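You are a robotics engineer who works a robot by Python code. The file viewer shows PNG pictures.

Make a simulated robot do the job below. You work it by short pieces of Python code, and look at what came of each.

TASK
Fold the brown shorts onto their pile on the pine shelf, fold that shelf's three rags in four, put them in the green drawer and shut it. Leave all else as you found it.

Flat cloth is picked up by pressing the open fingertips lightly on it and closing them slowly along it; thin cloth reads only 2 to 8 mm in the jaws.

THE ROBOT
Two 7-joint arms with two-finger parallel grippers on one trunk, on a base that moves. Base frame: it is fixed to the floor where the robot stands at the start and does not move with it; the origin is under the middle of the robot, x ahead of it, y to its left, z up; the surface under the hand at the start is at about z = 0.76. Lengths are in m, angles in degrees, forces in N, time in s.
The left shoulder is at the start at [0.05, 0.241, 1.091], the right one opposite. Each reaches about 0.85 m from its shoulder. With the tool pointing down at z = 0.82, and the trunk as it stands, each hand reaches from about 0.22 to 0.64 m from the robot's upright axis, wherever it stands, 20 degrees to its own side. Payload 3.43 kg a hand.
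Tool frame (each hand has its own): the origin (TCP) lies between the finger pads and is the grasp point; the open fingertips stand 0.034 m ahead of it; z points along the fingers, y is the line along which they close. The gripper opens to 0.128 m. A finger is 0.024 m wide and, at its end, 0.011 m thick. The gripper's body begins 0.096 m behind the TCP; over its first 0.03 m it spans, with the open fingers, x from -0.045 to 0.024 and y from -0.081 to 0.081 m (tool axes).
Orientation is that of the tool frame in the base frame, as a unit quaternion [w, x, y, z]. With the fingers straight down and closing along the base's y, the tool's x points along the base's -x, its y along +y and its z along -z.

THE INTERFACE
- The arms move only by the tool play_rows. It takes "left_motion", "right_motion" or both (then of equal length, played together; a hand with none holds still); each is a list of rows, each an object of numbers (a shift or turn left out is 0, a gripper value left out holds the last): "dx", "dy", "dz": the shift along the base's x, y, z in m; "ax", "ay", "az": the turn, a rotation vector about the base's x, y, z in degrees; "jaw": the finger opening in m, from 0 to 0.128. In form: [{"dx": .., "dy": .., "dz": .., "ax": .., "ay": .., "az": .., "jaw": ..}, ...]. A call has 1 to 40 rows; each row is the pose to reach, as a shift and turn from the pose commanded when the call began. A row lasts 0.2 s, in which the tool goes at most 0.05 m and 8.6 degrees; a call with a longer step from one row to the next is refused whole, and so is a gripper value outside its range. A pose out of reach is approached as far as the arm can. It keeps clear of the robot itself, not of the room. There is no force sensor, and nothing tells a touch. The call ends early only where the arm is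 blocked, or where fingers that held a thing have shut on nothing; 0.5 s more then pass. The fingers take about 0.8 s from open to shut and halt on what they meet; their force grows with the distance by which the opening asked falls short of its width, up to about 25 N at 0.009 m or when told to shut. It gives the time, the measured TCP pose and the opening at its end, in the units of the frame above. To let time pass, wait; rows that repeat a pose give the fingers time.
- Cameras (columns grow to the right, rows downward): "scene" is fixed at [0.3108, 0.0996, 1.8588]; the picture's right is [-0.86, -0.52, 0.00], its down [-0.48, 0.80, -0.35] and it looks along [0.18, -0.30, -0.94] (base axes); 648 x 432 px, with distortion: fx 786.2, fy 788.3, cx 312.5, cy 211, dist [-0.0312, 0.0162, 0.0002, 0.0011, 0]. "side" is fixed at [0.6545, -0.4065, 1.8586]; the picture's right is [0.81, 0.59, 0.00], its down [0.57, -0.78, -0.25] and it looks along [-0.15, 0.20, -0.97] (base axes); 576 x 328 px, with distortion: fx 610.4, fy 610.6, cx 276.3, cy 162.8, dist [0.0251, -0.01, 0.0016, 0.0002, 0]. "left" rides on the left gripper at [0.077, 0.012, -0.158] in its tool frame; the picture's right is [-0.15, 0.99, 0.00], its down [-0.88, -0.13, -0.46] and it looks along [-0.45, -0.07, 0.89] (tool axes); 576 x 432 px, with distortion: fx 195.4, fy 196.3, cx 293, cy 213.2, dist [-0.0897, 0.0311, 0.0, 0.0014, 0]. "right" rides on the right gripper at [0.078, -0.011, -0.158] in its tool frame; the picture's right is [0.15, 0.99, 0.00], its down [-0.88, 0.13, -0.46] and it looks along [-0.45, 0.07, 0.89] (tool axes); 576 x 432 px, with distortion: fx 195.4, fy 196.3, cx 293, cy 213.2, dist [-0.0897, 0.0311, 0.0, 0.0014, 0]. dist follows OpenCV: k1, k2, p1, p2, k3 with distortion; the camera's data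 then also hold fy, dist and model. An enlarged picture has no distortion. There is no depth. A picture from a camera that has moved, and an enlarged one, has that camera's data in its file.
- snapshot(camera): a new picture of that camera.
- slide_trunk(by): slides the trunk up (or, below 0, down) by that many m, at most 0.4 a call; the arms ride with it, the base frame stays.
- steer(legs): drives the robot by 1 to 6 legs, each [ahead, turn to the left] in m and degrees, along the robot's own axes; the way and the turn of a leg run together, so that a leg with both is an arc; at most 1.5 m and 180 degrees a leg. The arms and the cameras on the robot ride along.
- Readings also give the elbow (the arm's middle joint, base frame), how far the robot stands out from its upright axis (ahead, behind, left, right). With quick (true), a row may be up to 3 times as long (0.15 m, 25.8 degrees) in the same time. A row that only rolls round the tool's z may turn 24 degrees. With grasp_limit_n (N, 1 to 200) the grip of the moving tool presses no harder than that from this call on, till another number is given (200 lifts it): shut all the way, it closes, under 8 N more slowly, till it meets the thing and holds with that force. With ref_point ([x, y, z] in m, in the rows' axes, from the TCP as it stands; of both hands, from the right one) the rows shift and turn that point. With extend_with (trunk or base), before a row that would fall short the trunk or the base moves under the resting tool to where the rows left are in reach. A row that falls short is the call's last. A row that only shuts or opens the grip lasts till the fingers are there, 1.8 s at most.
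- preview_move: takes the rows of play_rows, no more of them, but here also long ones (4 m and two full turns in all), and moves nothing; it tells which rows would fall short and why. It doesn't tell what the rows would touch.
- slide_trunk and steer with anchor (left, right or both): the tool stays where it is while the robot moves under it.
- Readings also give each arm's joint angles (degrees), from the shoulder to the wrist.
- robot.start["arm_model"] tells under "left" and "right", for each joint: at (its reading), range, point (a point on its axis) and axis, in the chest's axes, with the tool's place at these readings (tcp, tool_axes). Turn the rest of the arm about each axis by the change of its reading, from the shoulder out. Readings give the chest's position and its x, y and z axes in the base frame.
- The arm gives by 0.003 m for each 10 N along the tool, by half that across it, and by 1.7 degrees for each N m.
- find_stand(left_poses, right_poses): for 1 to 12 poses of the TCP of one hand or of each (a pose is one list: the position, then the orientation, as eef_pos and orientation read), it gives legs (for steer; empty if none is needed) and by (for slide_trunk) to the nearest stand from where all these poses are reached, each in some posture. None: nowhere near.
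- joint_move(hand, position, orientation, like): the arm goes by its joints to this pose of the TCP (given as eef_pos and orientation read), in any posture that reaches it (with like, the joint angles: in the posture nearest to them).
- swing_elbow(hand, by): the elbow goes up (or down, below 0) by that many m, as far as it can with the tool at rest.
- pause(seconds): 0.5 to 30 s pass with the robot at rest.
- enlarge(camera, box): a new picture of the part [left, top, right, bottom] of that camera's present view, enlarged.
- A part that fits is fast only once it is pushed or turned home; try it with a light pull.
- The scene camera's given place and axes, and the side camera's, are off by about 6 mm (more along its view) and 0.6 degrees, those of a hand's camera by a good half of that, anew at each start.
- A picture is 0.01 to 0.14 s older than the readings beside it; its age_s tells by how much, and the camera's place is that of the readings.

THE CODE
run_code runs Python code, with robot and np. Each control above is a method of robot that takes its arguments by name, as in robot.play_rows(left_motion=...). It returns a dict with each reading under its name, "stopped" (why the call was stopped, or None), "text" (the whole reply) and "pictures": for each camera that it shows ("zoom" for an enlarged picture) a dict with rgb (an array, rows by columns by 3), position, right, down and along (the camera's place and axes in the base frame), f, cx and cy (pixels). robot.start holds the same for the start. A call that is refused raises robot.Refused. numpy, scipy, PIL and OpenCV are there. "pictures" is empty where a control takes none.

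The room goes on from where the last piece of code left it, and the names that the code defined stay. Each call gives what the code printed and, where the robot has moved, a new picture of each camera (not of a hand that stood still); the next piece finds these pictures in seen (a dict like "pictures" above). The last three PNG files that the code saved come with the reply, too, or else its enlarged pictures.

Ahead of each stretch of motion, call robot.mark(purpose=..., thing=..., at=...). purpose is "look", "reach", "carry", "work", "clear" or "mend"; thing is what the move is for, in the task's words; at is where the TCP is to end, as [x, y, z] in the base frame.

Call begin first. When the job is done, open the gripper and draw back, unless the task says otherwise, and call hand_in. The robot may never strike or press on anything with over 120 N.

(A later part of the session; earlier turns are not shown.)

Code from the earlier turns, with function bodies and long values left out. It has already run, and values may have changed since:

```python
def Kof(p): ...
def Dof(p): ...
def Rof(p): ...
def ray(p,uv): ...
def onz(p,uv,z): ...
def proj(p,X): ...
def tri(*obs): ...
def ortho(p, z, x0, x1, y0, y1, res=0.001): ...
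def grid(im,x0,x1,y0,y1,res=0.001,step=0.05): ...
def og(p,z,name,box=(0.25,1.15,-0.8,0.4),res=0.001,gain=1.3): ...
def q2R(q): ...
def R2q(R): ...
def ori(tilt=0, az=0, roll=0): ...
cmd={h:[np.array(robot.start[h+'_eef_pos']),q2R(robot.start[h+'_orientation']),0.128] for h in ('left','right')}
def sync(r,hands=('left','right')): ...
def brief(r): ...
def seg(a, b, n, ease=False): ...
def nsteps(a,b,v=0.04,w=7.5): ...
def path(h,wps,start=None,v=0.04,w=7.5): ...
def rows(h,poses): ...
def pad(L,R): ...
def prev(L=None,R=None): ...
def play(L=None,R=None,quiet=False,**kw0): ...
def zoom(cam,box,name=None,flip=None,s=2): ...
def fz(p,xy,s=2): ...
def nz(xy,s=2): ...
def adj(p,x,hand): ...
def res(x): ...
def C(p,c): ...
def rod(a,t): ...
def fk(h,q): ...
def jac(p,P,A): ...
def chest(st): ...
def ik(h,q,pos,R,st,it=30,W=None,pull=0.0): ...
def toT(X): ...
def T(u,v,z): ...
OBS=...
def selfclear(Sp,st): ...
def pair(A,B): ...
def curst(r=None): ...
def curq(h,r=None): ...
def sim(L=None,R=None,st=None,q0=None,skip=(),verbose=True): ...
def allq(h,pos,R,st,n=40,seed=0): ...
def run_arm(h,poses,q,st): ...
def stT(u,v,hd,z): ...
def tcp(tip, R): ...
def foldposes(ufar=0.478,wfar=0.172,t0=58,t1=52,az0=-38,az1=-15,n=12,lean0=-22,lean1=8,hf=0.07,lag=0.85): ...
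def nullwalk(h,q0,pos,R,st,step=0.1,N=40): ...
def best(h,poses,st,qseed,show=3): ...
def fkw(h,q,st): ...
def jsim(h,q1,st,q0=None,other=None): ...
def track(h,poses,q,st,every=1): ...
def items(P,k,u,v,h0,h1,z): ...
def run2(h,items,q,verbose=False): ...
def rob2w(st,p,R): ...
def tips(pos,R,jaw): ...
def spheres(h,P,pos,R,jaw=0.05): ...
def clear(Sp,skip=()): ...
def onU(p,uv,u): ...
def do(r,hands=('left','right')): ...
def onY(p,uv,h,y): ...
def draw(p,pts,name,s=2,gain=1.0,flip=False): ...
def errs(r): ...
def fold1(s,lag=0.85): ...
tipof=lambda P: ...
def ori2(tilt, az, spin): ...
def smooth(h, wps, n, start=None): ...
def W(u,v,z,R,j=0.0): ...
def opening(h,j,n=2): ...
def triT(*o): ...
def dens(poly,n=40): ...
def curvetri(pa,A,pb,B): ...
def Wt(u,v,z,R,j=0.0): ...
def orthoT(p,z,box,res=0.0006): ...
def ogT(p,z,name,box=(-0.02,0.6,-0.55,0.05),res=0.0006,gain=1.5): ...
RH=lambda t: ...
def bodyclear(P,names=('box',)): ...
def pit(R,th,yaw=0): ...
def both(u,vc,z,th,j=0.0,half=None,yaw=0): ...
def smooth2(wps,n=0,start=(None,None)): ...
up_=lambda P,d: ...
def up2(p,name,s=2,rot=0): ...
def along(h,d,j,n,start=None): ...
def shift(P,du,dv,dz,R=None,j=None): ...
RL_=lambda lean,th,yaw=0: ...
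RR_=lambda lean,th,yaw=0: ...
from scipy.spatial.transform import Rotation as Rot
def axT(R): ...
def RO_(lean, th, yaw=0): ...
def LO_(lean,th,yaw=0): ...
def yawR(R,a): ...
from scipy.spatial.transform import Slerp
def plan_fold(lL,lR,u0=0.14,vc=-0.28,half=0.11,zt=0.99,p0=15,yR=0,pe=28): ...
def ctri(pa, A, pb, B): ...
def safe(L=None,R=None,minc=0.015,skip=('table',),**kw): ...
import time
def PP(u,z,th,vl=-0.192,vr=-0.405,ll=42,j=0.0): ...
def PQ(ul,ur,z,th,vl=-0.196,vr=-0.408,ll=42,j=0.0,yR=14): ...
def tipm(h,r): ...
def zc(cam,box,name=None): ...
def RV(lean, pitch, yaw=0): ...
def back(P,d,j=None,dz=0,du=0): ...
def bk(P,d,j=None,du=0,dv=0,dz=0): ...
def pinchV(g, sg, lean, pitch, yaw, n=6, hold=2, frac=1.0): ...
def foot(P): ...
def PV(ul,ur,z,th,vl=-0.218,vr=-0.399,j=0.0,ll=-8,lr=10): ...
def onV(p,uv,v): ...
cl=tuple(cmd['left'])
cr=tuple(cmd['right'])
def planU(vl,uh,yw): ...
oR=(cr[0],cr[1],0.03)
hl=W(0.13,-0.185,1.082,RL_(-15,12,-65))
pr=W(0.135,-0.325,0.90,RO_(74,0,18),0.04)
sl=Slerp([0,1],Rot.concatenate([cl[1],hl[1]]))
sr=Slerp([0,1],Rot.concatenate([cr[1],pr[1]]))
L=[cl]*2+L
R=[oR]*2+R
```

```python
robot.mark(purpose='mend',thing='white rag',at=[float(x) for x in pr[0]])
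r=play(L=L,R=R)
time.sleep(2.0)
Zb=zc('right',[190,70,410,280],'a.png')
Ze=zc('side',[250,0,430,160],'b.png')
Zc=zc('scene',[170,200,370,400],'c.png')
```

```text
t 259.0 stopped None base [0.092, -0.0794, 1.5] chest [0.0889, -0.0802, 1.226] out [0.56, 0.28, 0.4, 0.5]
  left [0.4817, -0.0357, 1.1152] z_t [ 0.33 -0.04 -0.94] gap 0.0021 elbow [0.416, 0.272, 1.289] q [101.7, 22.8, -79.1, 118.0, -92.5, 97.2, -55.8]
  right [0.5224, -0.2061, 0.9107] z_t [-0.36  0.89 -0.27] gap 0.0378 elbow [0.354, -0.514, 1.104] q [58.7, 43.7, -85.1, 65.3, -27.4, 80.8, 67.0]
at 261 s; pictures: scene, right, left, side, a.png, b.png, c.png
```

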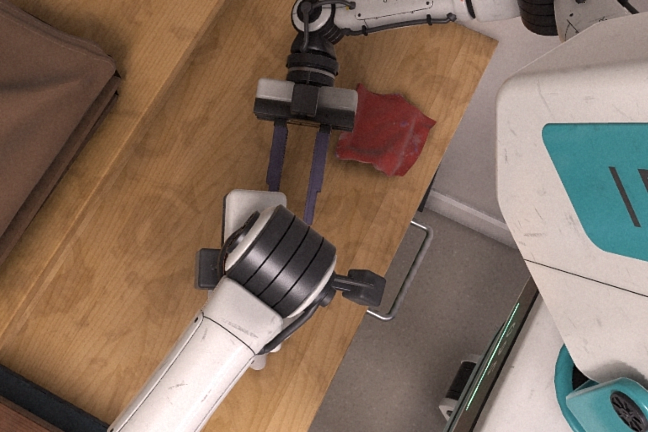

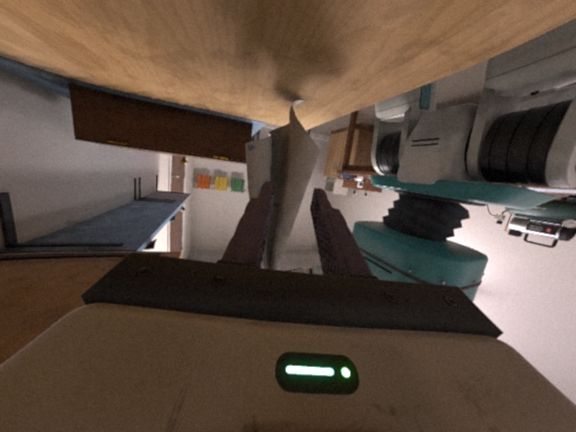

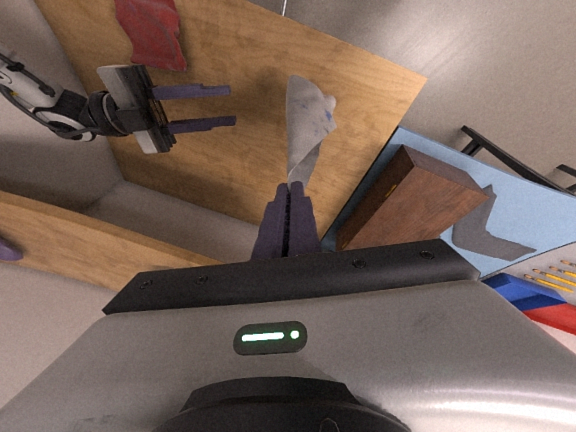

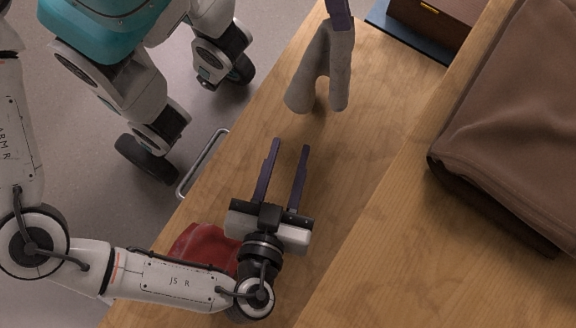

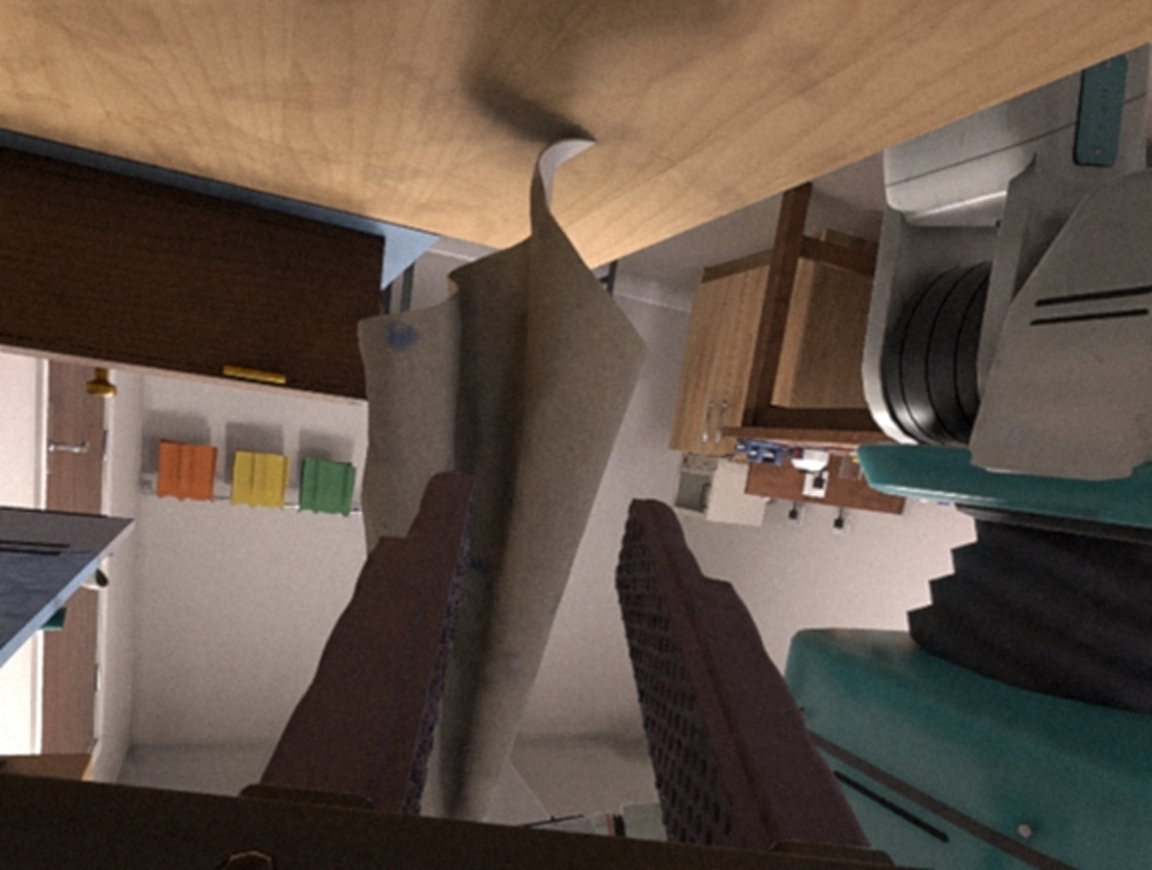

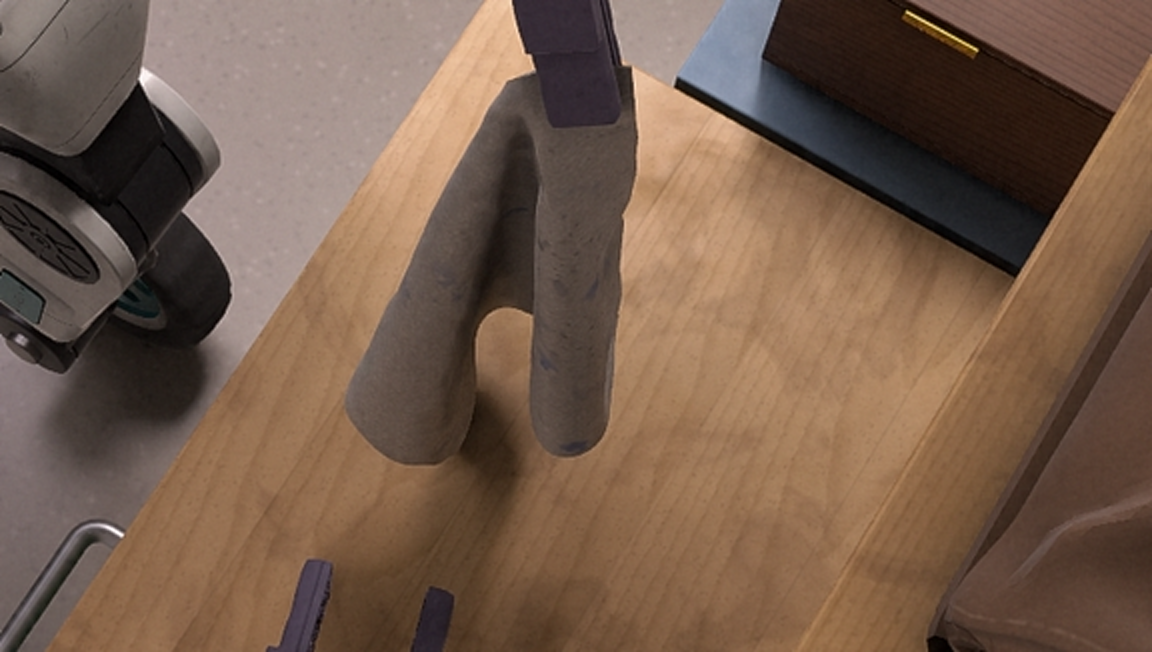

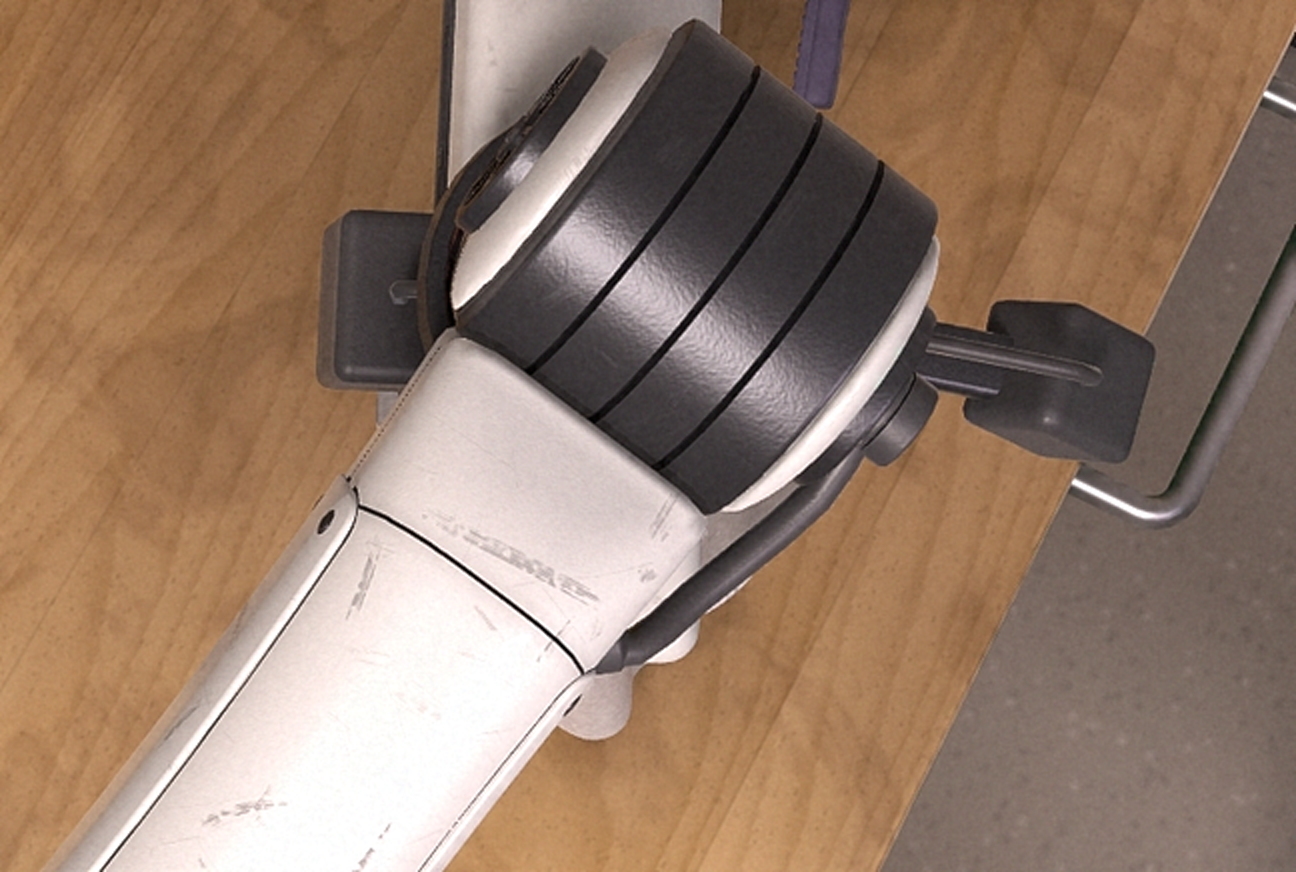

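```python
Za=zc('left',[250,60,390,200],'a.png')
Zc=zc('scene',[200,310,310,390],'c.png')
print(axT(cmd['left'][1]))
```

```text
[[-0.85 -0.46 -0.25]
 [-0.41  0.89 -0.21]
 [ 0.32 -0.07 -0.94]]
at 261 s; pictures: a.png, c.png
```

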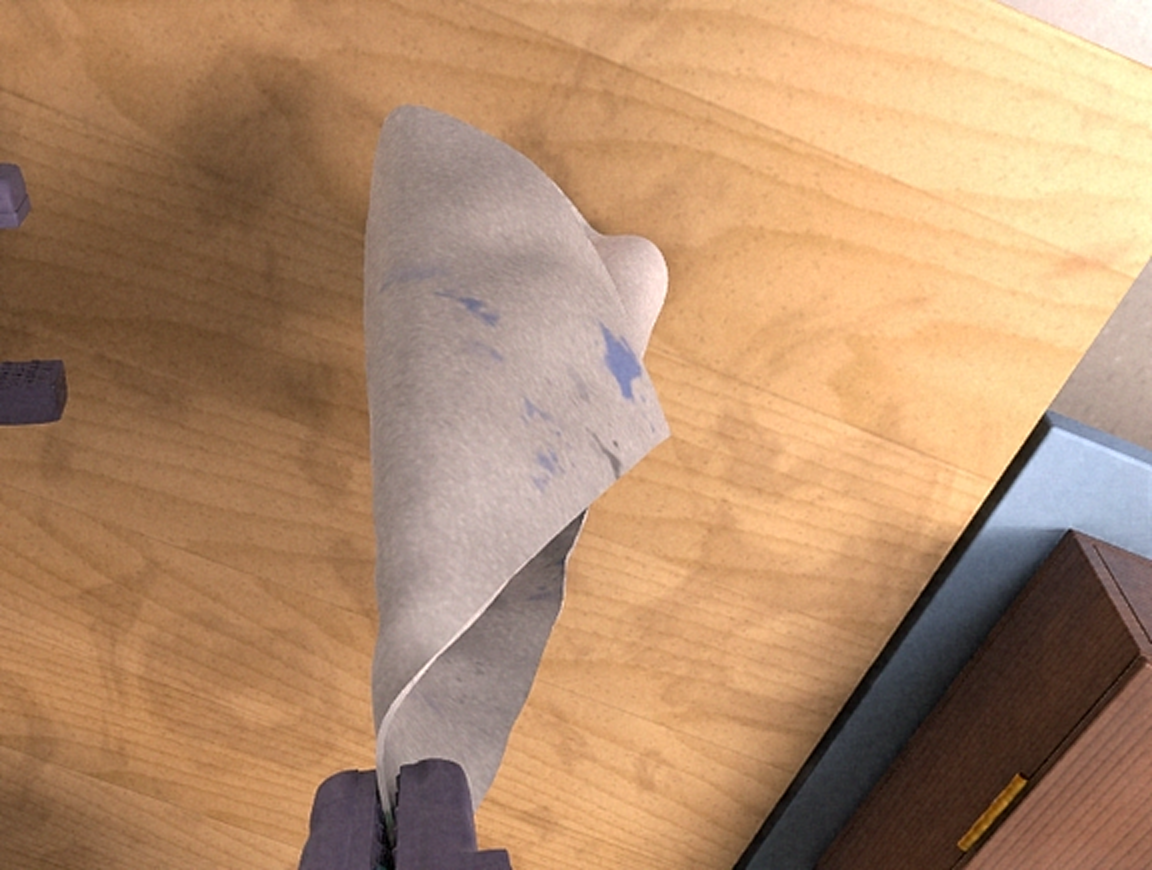

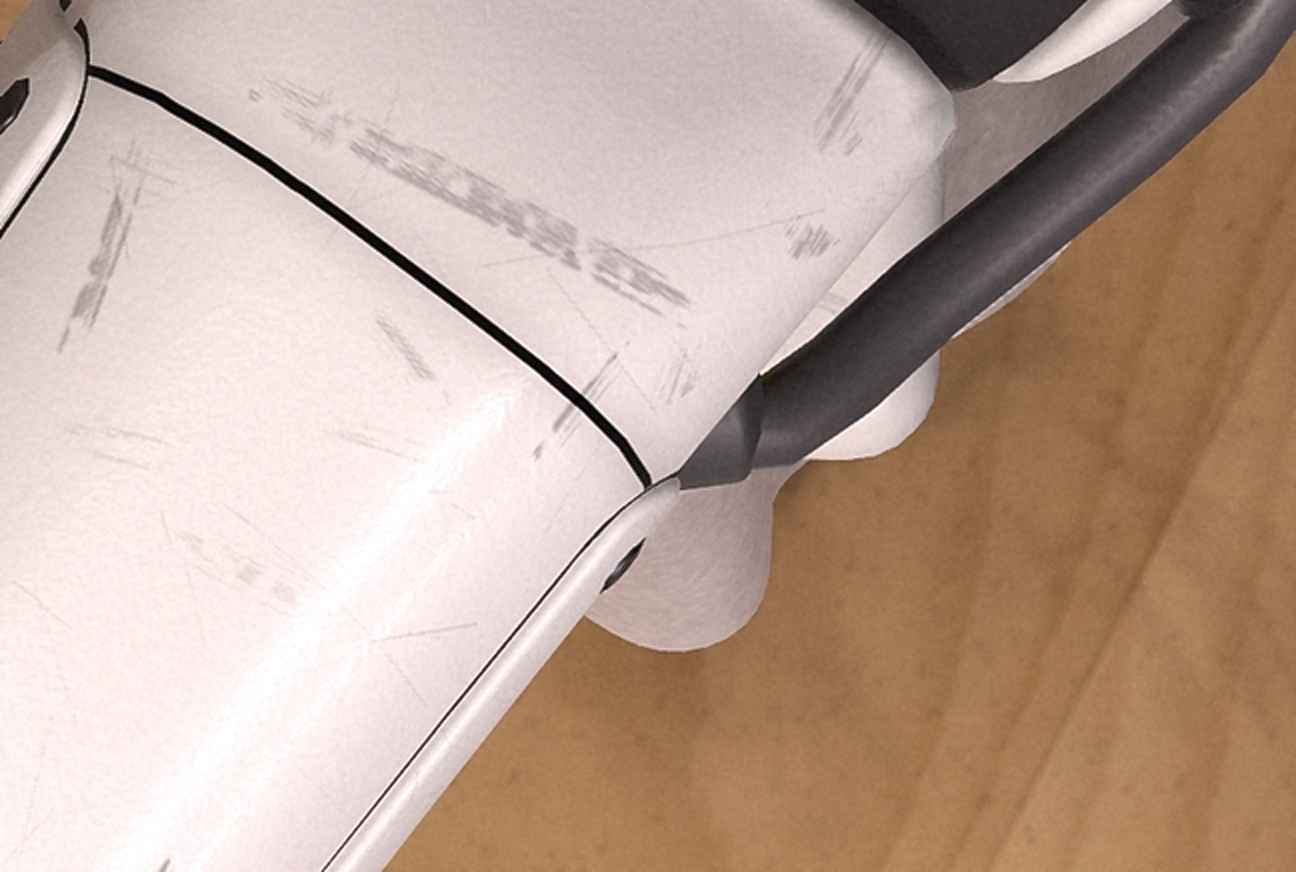

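```python
cl=tuple(cmd['left'])
Bp=toT(onz(Za,nz((669,436)),0.87)); print(Bp,[toT(onz(Za,nz(p),z)).round(3) for p,z in [((600,245),0.86),((420,105),0.85)]])
dy=-85; n=16
t0=toT(tipof(cl)); t1=np.array([0.125,-0.185,1.083])
L=[]
for i in range(1,n+1):
    s=i/n; e=0.55*s+0.45*(3*s*s-2*s**3)
    p=t0+(t1-t0)*e; p[2]+=0.018*min(1,s/0.15,(1-s)/0.2)
    L.append(W(*p,yawR(cl[1],dy*e)))
q=safe(L=L)
robot.mark(purpose='work',thing='white rag',at=[float(x) for x in L[-1][0]])
r=play(L=L)
time.sleep(2.0)
Zb=zc('right',[190,70,410,280],'a.png')
Ze=zc('side',[250,0,430,160],'b.png')
Za=zc('left',[230,50,400,210],'c.png')
```

```text
[ 0.1168 -0.1409  0.87  ] [array([ 0.078, -0.181,  0.86 ]), array([ 0.065, -0.243,  0.85 ])]
{} n 16
  q {'left': array([  90.,   32.,  -69.,  107.,  -78.,   92., -158.]), 'right': array([ 59.,  44., -85.,  65., -27.,  81.,  67.])}
t 265.1 stopped None base [0.092, -0.0794, 1.5] chest [0.089, -0.0802, 1.226] out [0.56, 0.28, 0.46, 0.5]
  left [0.4884, -0.0257, 1.1161] z_t [-0.01 -0.33 -0.94] gap 0.0021 elbow [0.402, 0.317, 1.228] q [88.9, 31.9, -67.4, 107.7, -78.3, 92.6, -157.7]
  right [0.5224, -0.2062, 0.9109] z_t [-0.36  0.89 -0.28] gap 0.0378 elbow [0.354, -0.515, 1.105] q [58.8, 43.8, -85.1, 65.6, -27.6, 80.6, 67.2]
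at 266 s; pictures: scene, left, side, a.png, b.png, c.png
```

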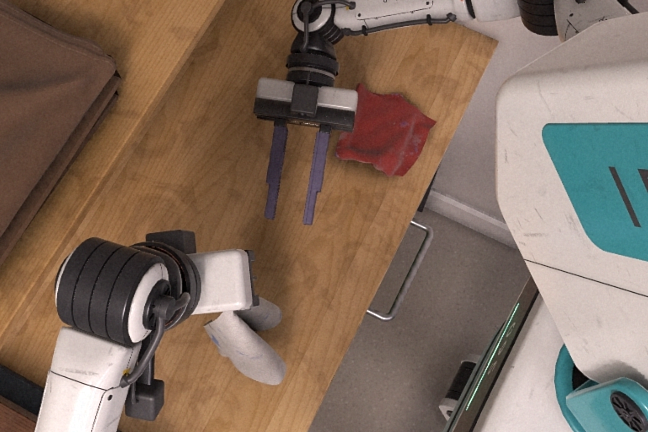

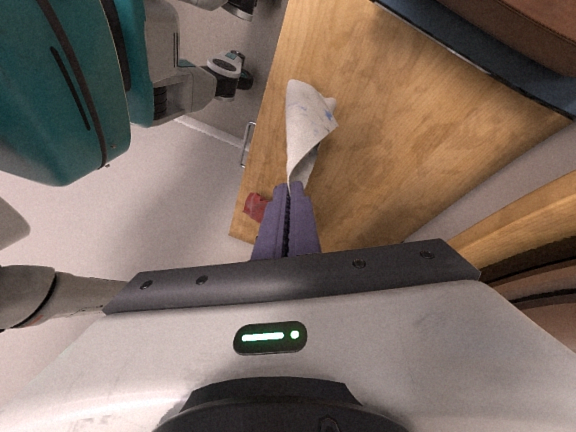

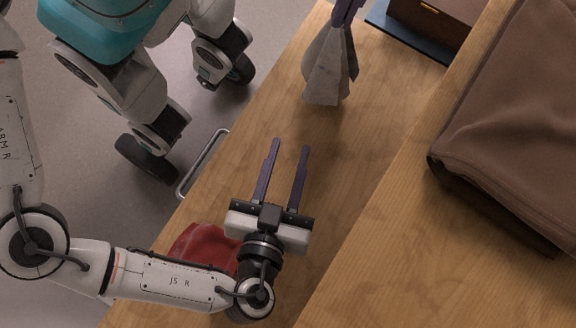

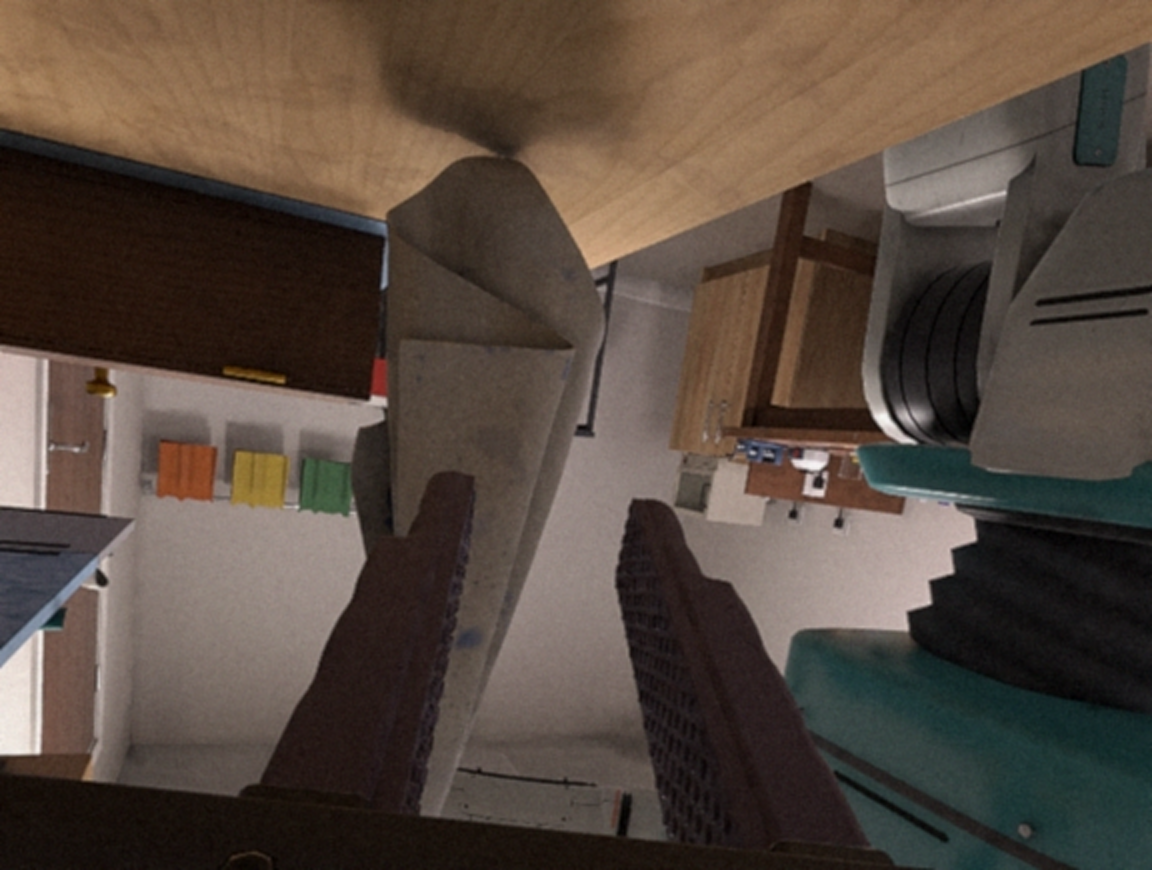

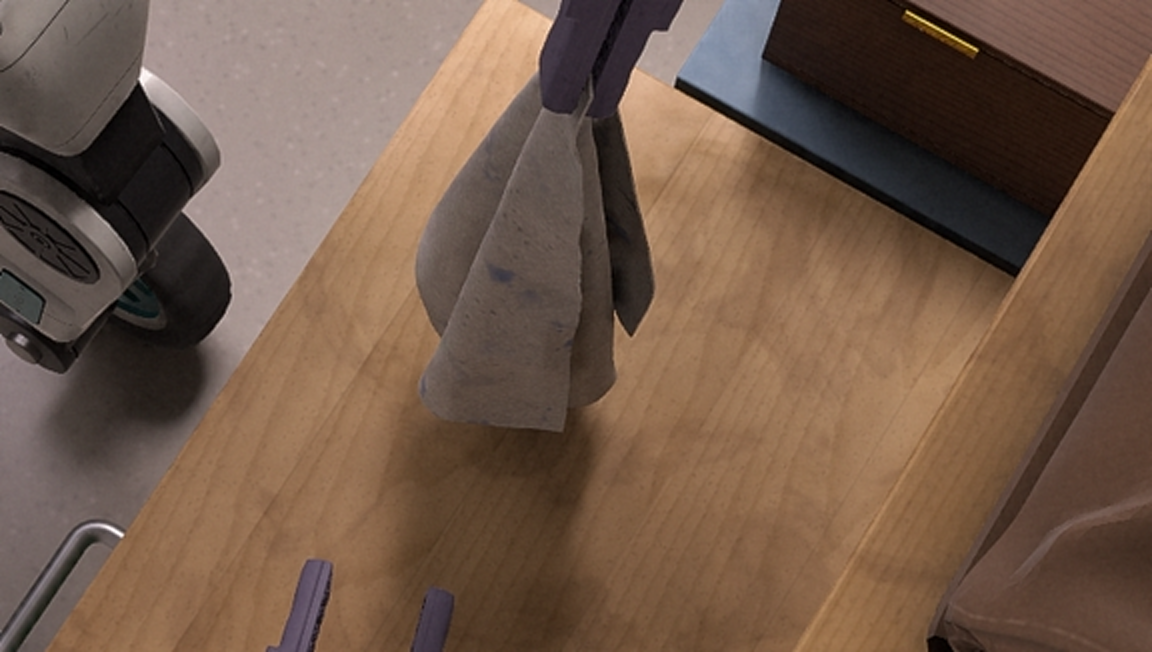

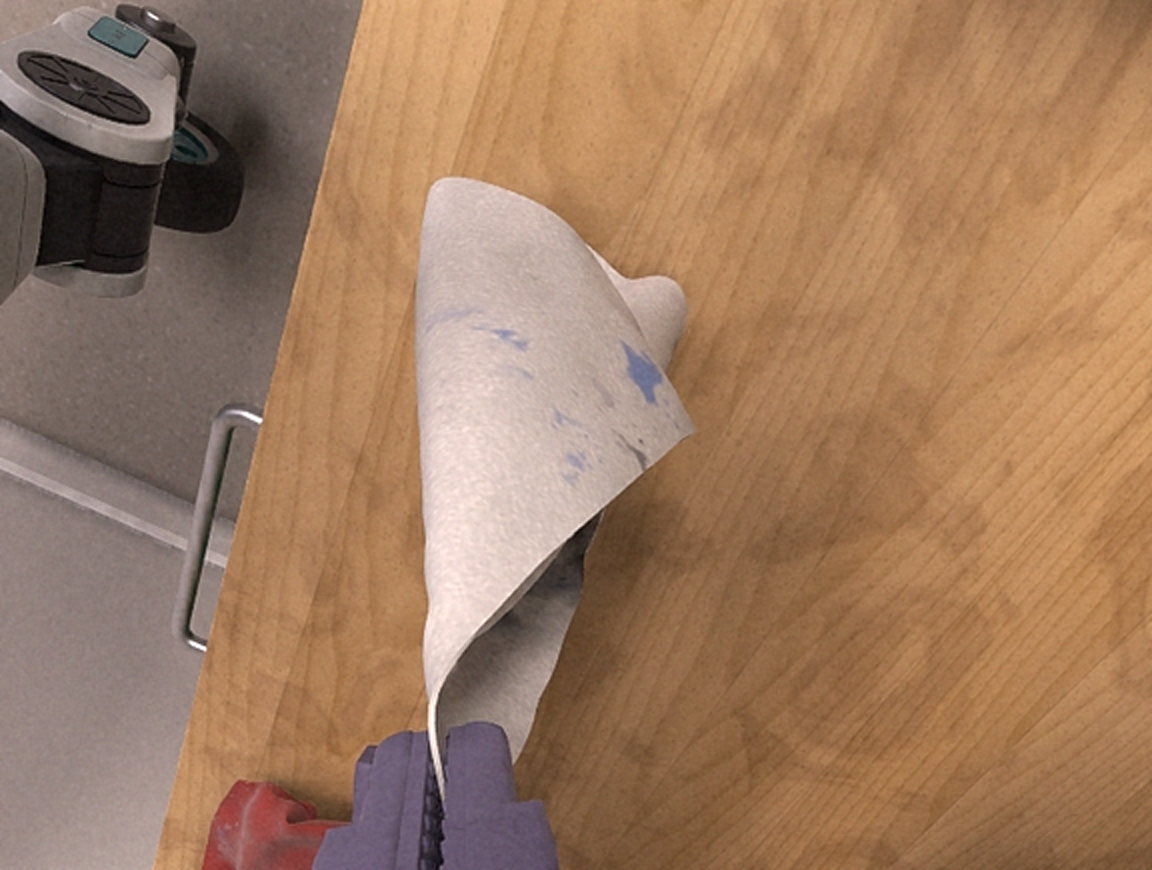

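```python
Zc=zc('scene',[180,290,310,400],'c.png')
Zb2=zc('right',[235,120,315,200],'a.png')
print('B',triT((Ze,nz((632,337))),(Za,nz((696,430)))),triT((Ze,nz((632,337))),(Zb,nz((357,428)))))
print('D',triT((Ze,nz((563,431))),(Zb,nz((402,340)))))
print('bulge',triT((Ze,nz((615,375))),(Zb,nz((388,215)))),triT((Ze,nz((615,375))),(Za,nz((686,300)))))
```

```text
B (array([ 0.166 , -0.1643,  0.8748]), array([0.0043, 0.0043])) (array([ 0.1657, -0.1685,  0.8814]), array([0.0029, 0.0029]))
D (array([ 0.1576, -0.2073,  0.8462]), array([0.0018, 0.0018]))
bulge (array([ 0.1587, -0.1515,  0.79  ]), array([0.0028, 0.0028])) (array([ 0.1563, -0.1487,  0.7833]), array([0.0011, 0.0011]))
at 266 s; pictures: c.png, a.png
```

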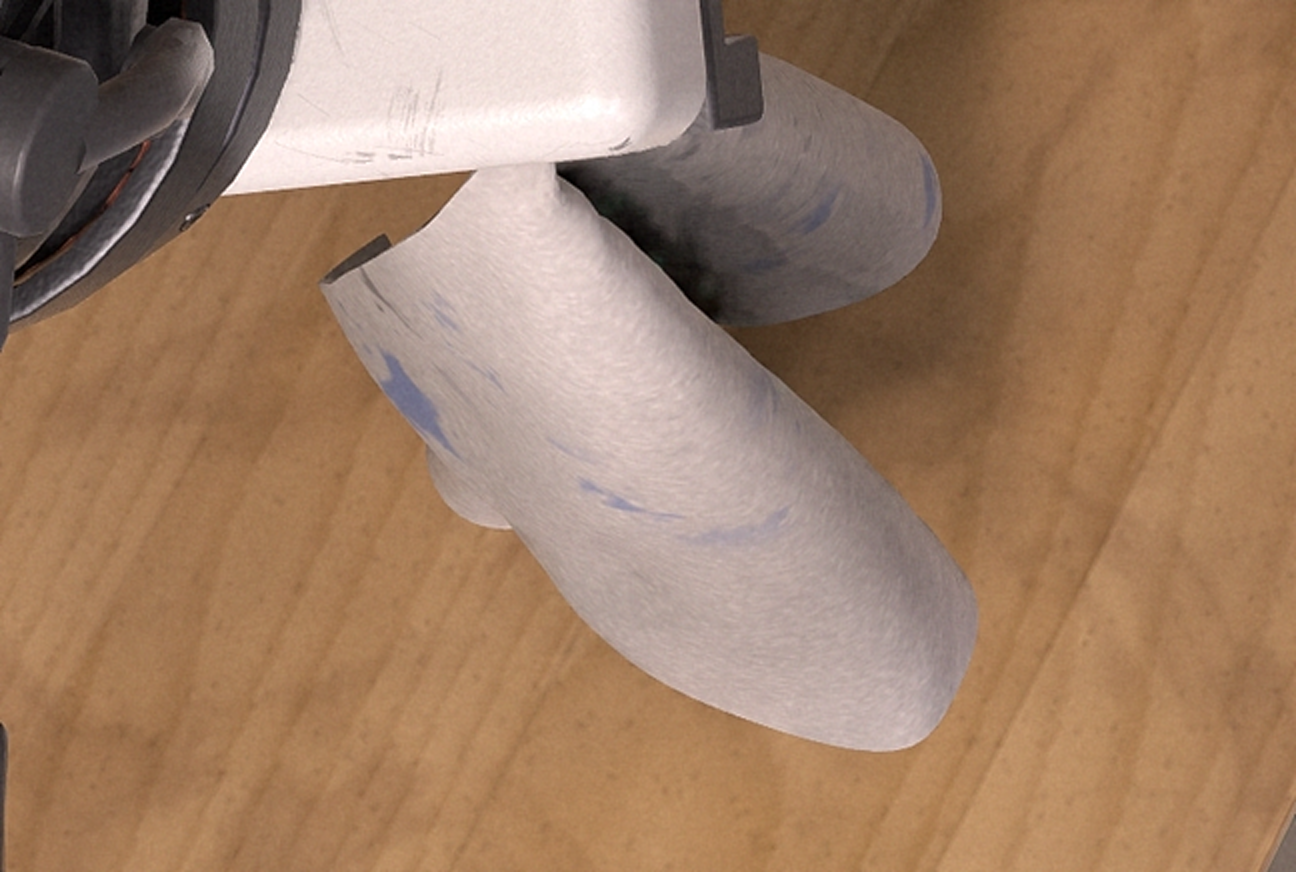

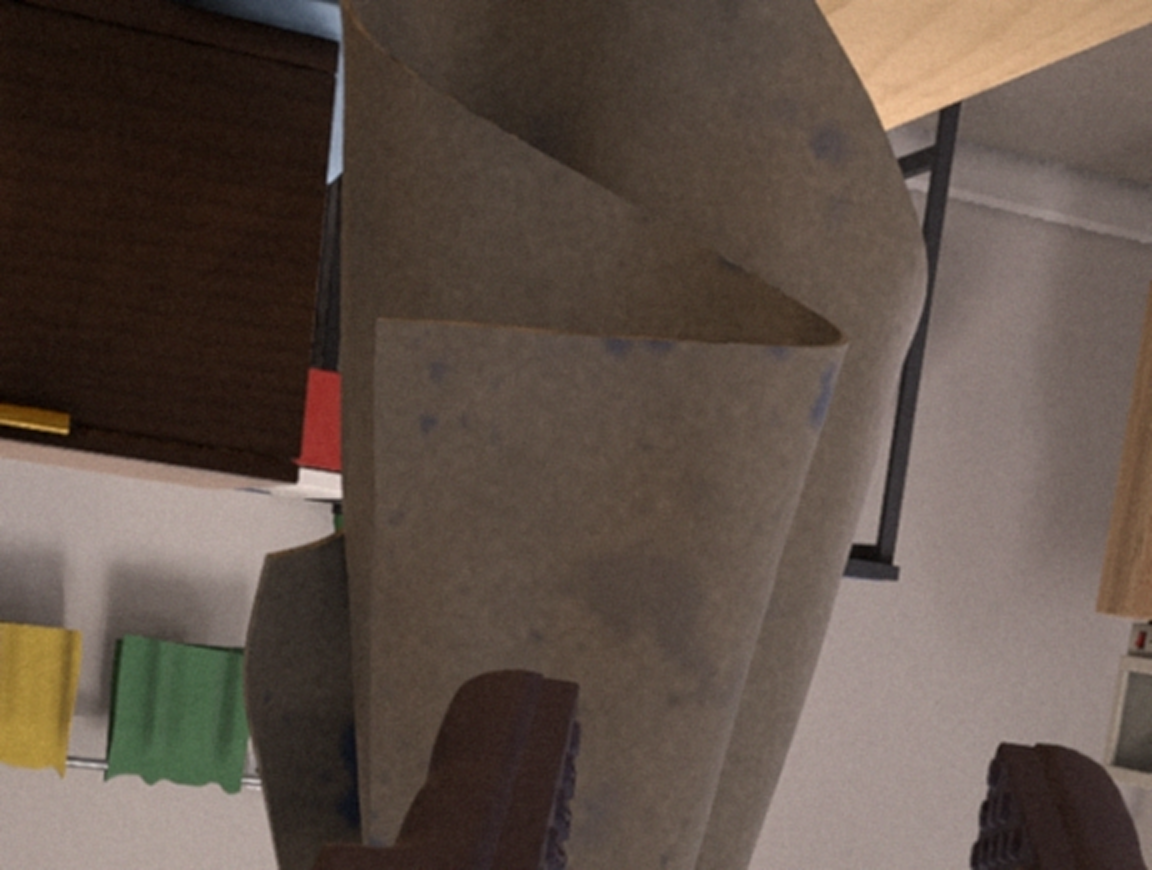

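```python
print('B',triT((Ze,nz((632,337))),(Zb2,nz((267,555))),(Zc,nz((386,235)))),triT((Zb2,nz((267,555))),(Zc,nz((386,235)))),triT((Zb2,nz((267,555))),(Zc,nz((320,284)))))
print('knee',triT((Zb2,nz((246,660))),(Za,nz((696,430))),(Zc,nz((320,284))),(Ze,nz((654,290)))))
o=ctri(Ze,[(625,322),(616,305)],Zb2,[(267,555),(300,545),(345,533)])
for p,z in [((380,385),0.88),((460,470),0.87),((560,595),0.865),((680,690),0.86)]: print(toT(onz(Zc,nz(p),z)).round(3))
for p,z in [((650,345),0.88),((600,265),0.87),((530,200),0.865)]: print(toT(onz(Za,nz(p),z)).round(3))
print('mid fold at z=.88',triT((Zb2,nz((350,600))),(Ze,nz((608,270)))))
```

```text
B (array([ 0.1651, -0.1703,  0.8819]), array([0.0025, 0.0029, 0.0016])) (array([ 0.1664, -0.1718,  0.8808]), array([0.0017, 0.0017])) (array([ 0.1684, -0.1605,  0.8815]), array([0.0017, 0.0017]))
knee (array([ 0.1653, -0.1556,  0.9002]), array([0.003 , 0.0004, 0.0024, 0.0037]))
(625, 322) [ 0.156 -0.162  0.877] 0.0
(616, 305) [ 0.152 -0.157  0.876] 0.0024
[ 0.154 -0.151  0.88 ]
[ 0.138 -0.146  0.87 ]
[ 0.115 -0.136  0.865]
[ 0.092 -0.132  0.86 ]
[ 0.142 -0.144  0.88 ]
[ 0.117 -0.133  0.87 ]
[ 0.088 -0.127  0.865]
mid fold at z=.88 (array([ 0.1452, -0.1497,  0.8873]), array([0.0056, 0.0056]))
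at 266 s; pictures: none, as the robot has not moved
```

```python
for yw,ln,du in [(36,74,0),(42,72,0),(42,72,-0.04),(48,72,-0.05)]:
    Rr=RO_(ln,0,yw); d=np.array([np.cos(np.radians(90+yw)),np.sin(np.radians(90+yw))]); nrm=np.array([d[1],-d[0]])
    c=np.array([0.166+du,-0.170])+d*0.021+nrm*0.009
    g=W(c[0],c[1],0.885,Rr,0.03)
    R=smooth('right',[bk(g,0.06),g],0)
    print(yw,ln,du,c.round(3)); q,dd=sim(R=R)
```

```text
36 74 0 [ 0.161 -0.148]
{'r.step': (-22.409, 2), 'r.err': (-0.039, 4), 'r.lim': (9.036, 5)} n 6
  q {'left': array([  89.,   32.,  -67.,  108.,  -78.,   93., -158.]), 'right': array([  65.,   -5., -102.,   11.,  -20.,  101.,   59.])}
42 72 0 [ 0.159 -0.148]
{'r.step': (-22.378, 6), 'r.err': (-0.074, 5), 'r.shelf': (0.04, 3)} n 7
  q {'left': array([  89.,   32.,  -67.,  108.,  -78.,   93., -158.]), 'right': array([ 63.,  -2., -77.,  19., -48., 104.,  62.])}
42 72 -0.04 [ 0.119 -0.148]
{'r.step': (-26.053, 3), 'r.err': (-0.003, 4), 'r.lim': (5.738, 3), 'r.shelf': (0.049, 3)} n 6
  q {'left': array([  89.,   32.,  -67.,  108.,  -78.,   93., -158.]), 'right': array([ 64.,   3., -90.,  32., -35.,  95.,  64.])}
48 72 -0.05 [ 0.106 -0.149]
{'r.step': (-25.091, 4), 'r.err': (-0.02, 4), 'r.lim': (8.844, 5), 'r.shelf': (0.041, 4)} n 7
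  q {'left': array([  89.,   32.,  -67.,  108.,  -78.,   93., -158.]), 'right': array([ 65.,  -3., -95.,  22., -34., 102.,  59.])}
at 266 s; pictures: none, as the robot has not moved
```

```python
cl=tuple(cmd['left'])
t0=toT(tipof(cl)); t1=np.array([0.068,-0.222,1.083]); n=9
L=[]
for i in range(1,n+1):
    s=i/n; e=(3*s*s-2*s**3)
    p=t0+(t1-t0)*e; p[2]+=0.016*min(1,s/0.2,(1-s)/0.25)
    L.append(W(*p,yawR(cl[1],-6*e)))
yw=40; Rr=RO_(72,0,yw); d=np.array([np.cos(np.radians(90+yw)),np.sin(np.radians(90+yw))]); nrm=np.array([d[1],-d[0]])
c=np.array([0.110,-0.211])+d*0.021+nrm*0.009
g=W(c[0],c[1],0.885,Rr,0.03); hv=bk(g,0.055)
R=smooth('right',[hv],n)
q=safe(L=L,R=R); sim(R=seg(hv,g,3),q0=q)
robot.mark(purpose='reach',thing='white rag',at=[float(x) for x in g[0]])
r=play(L=L,R=R)
time.sleep(2.0)
Zb=zc('right',[235,130,345,230],'a.png')
Ze=zc('side',[260,20,370,130],'b.png')
Za=zc('left',[270,70,380,180],'c.png')
```

```text
{} n 9
  q {'left': array([  90.,   26.,  -68.,  113.,  -77.,   91., -152.]), 'right': array([ 66.,  14., -90.,  36., -34.,  99.,  63.])}
{} n 3
  q {'left': array([  90.,   26.,  -68.,  113.,  -77.,   91., -152.]), 'right': array([ 63.,  16., -90.,  49., -35.,  89.,  67.])}
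t 268.2 stopped None base [0.092, -0.0794, 1.5] chest [0.0889, -0.0803, 1.2256] out [0.64, 0.28, 0.43, 0.35]
  left [0.4357, -0.067, 1.117] z_t [-0.05 -0.32 -0.95] gap 0.0021 elbow [0.416, 0.289, 1.237] q [90.7, 26.1, -68.6, 113.3, -76.7, 90.9, -152.0]
  right [0.5269, -0.1029, 0.9139] z_t [-0.67  0.68 -0.31] gap 0.029 elbow [0.426, -0.365, 1.101] q [65.9, 13.4, -89.2, 35.8, -34.3, 99.9, 63.3]
at 271 s; pictures: scene, right, left, side, a.png, b.png, c.png
```

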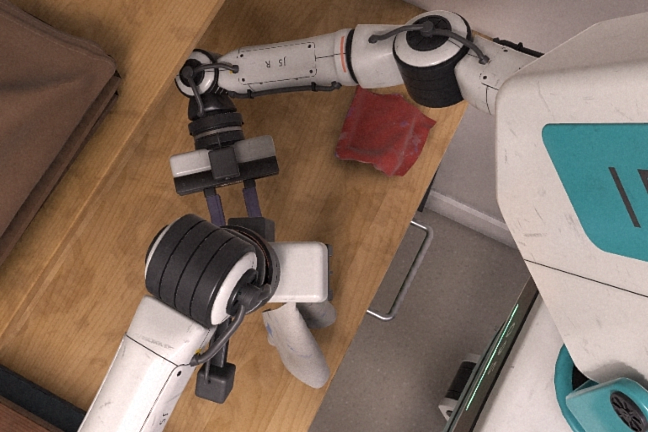

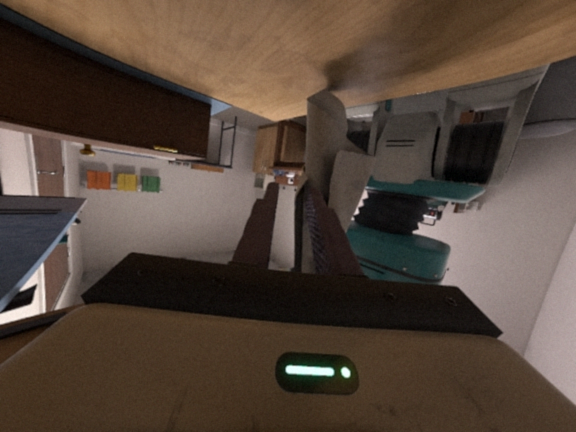

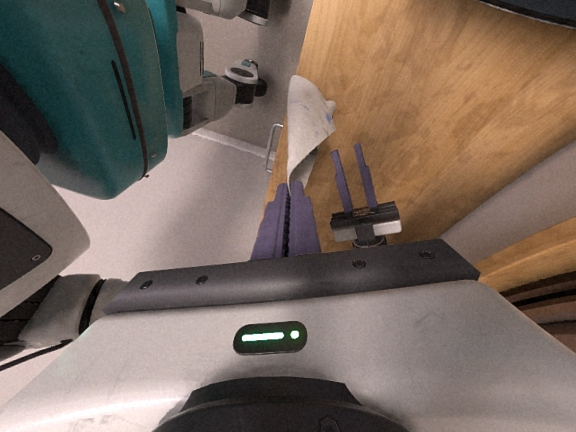

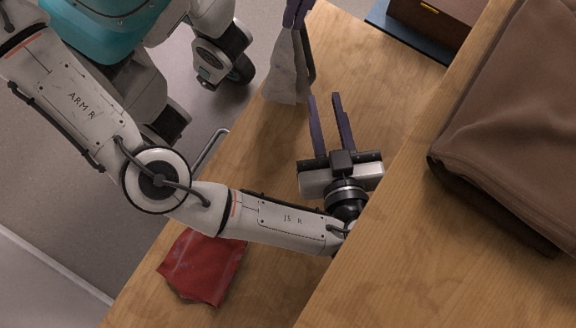

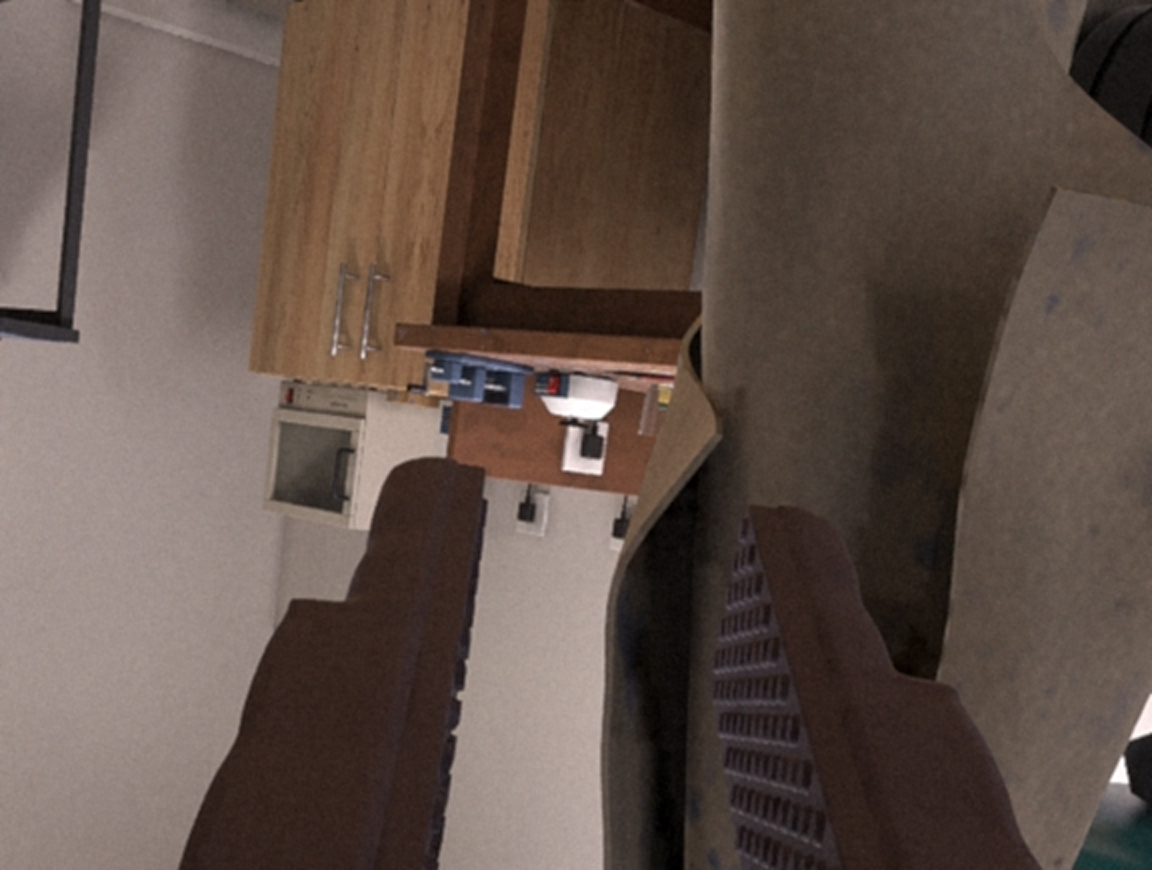

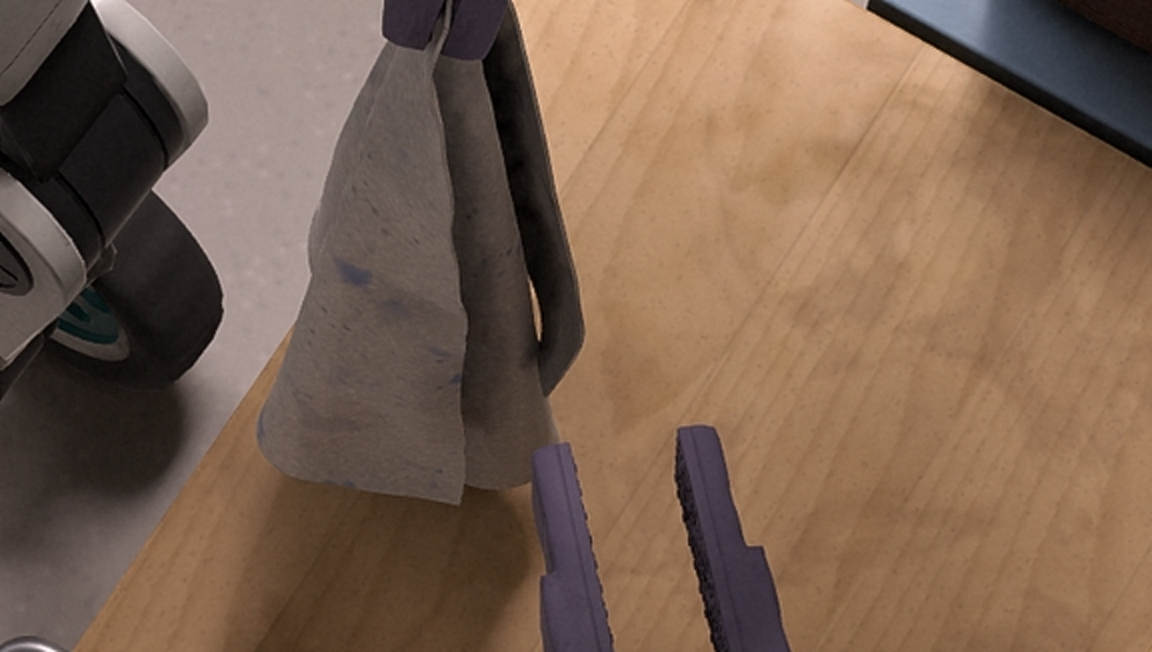

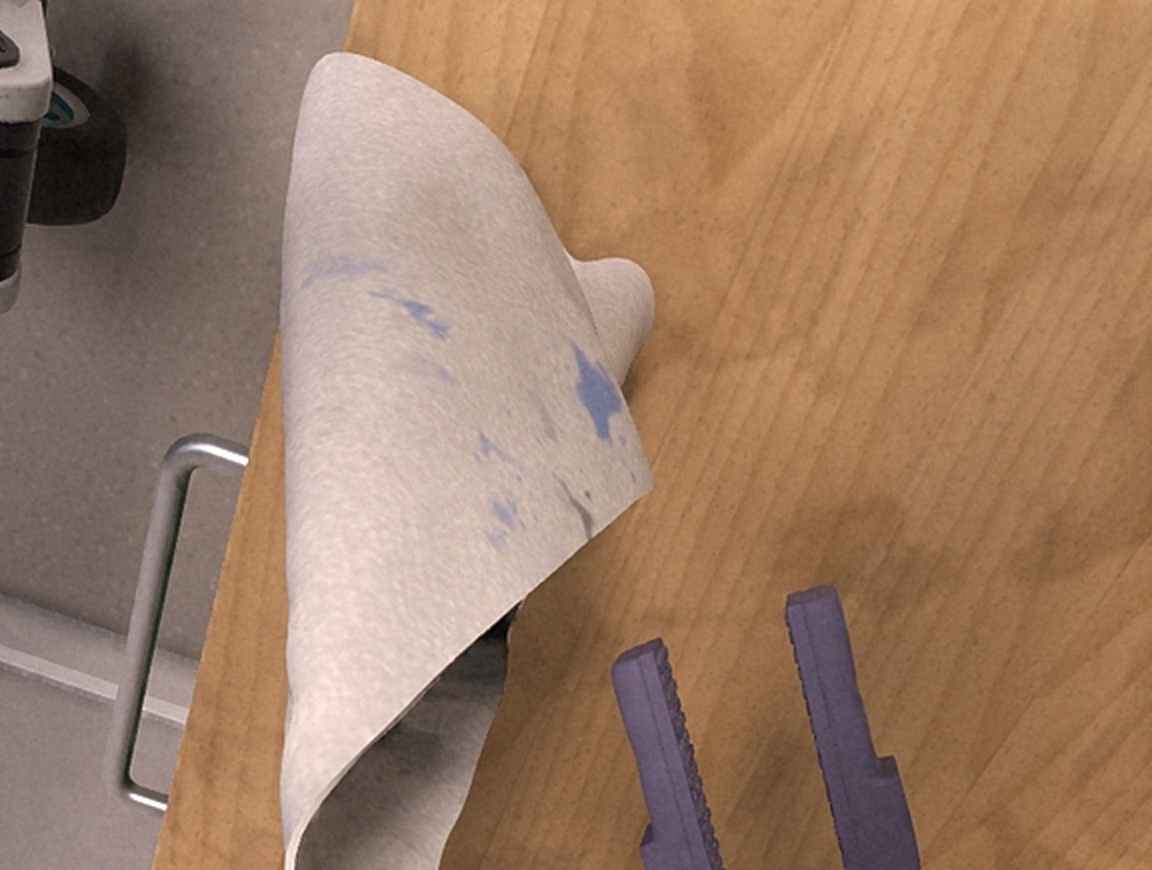

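```python
def intool(XT,h='right'):
    P=cmd[h]; return (P[1].inv().apply(T(*XT)-tipof(P))).round(4)
Bc=triT((Zb,nz((720,437))),(Ze,nz((547,394)))); print(Bc,intool(Bc[0]))
Kn=triT((Zb,nz((615,585))),(Ze,nz((583,338))),(Za,nz((653,487)))); print(Kn,intool(Kn[0]))
Dc=triT((Zb,nz((1055,187))),(Ze,nz((461,504)))); print(Dc,intool(Dc[0]))
o=ctri(Zb,[(700,450),(693,600),(688,800)],Ze,[(555,440),(543,380),(533,310),(520,240),(505,160),(485,65)])
for x in o: print(intool(x[0]))
for nm,px in [('nearpad',(750,507)),('farpad',(484,468))]:
    sy=1 if nm=='nearpad' else -1
    P=cmd['right']; print(nm,(np.array(proj(Zb,tipof(P)+P[1].apply([0.011,sy*0.0145,0])))*2).round(0),px)
```

```text
(array([ 0.1035, -0.2139,  0.8819]), array([0.0006, 0.0006])) [0.0088 0.0158 0.0378]
(array([ 0.1081, -0.2019,  0.9049]), array([0.0008, 0.0016, 0.0008])) [-0.015   0.0046  0.0367]
(array([ 0.0917, -0.2484,  0.8463]), array([0.0041, 0.0041])) [0.0485 0.0471 0.0309]
(700, 450) [ 0.078 -0.186  0.884] 0.0
(693, 600) [ 0.073 -0.184  0.908] 0.0
(688, 800) [ 0.072 -0.188  0.942] 0.0
[-0.0044  0.017   0.0734]
[-0.0293  0.0198  0.0699]
[-0.061   0.0236  0.0576]
nearpad [[739. 512.]] (750, 507)
farpad [[500. 480.]] (484, 468)
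at 271 s; pictures: none, as the robot has not moved
```

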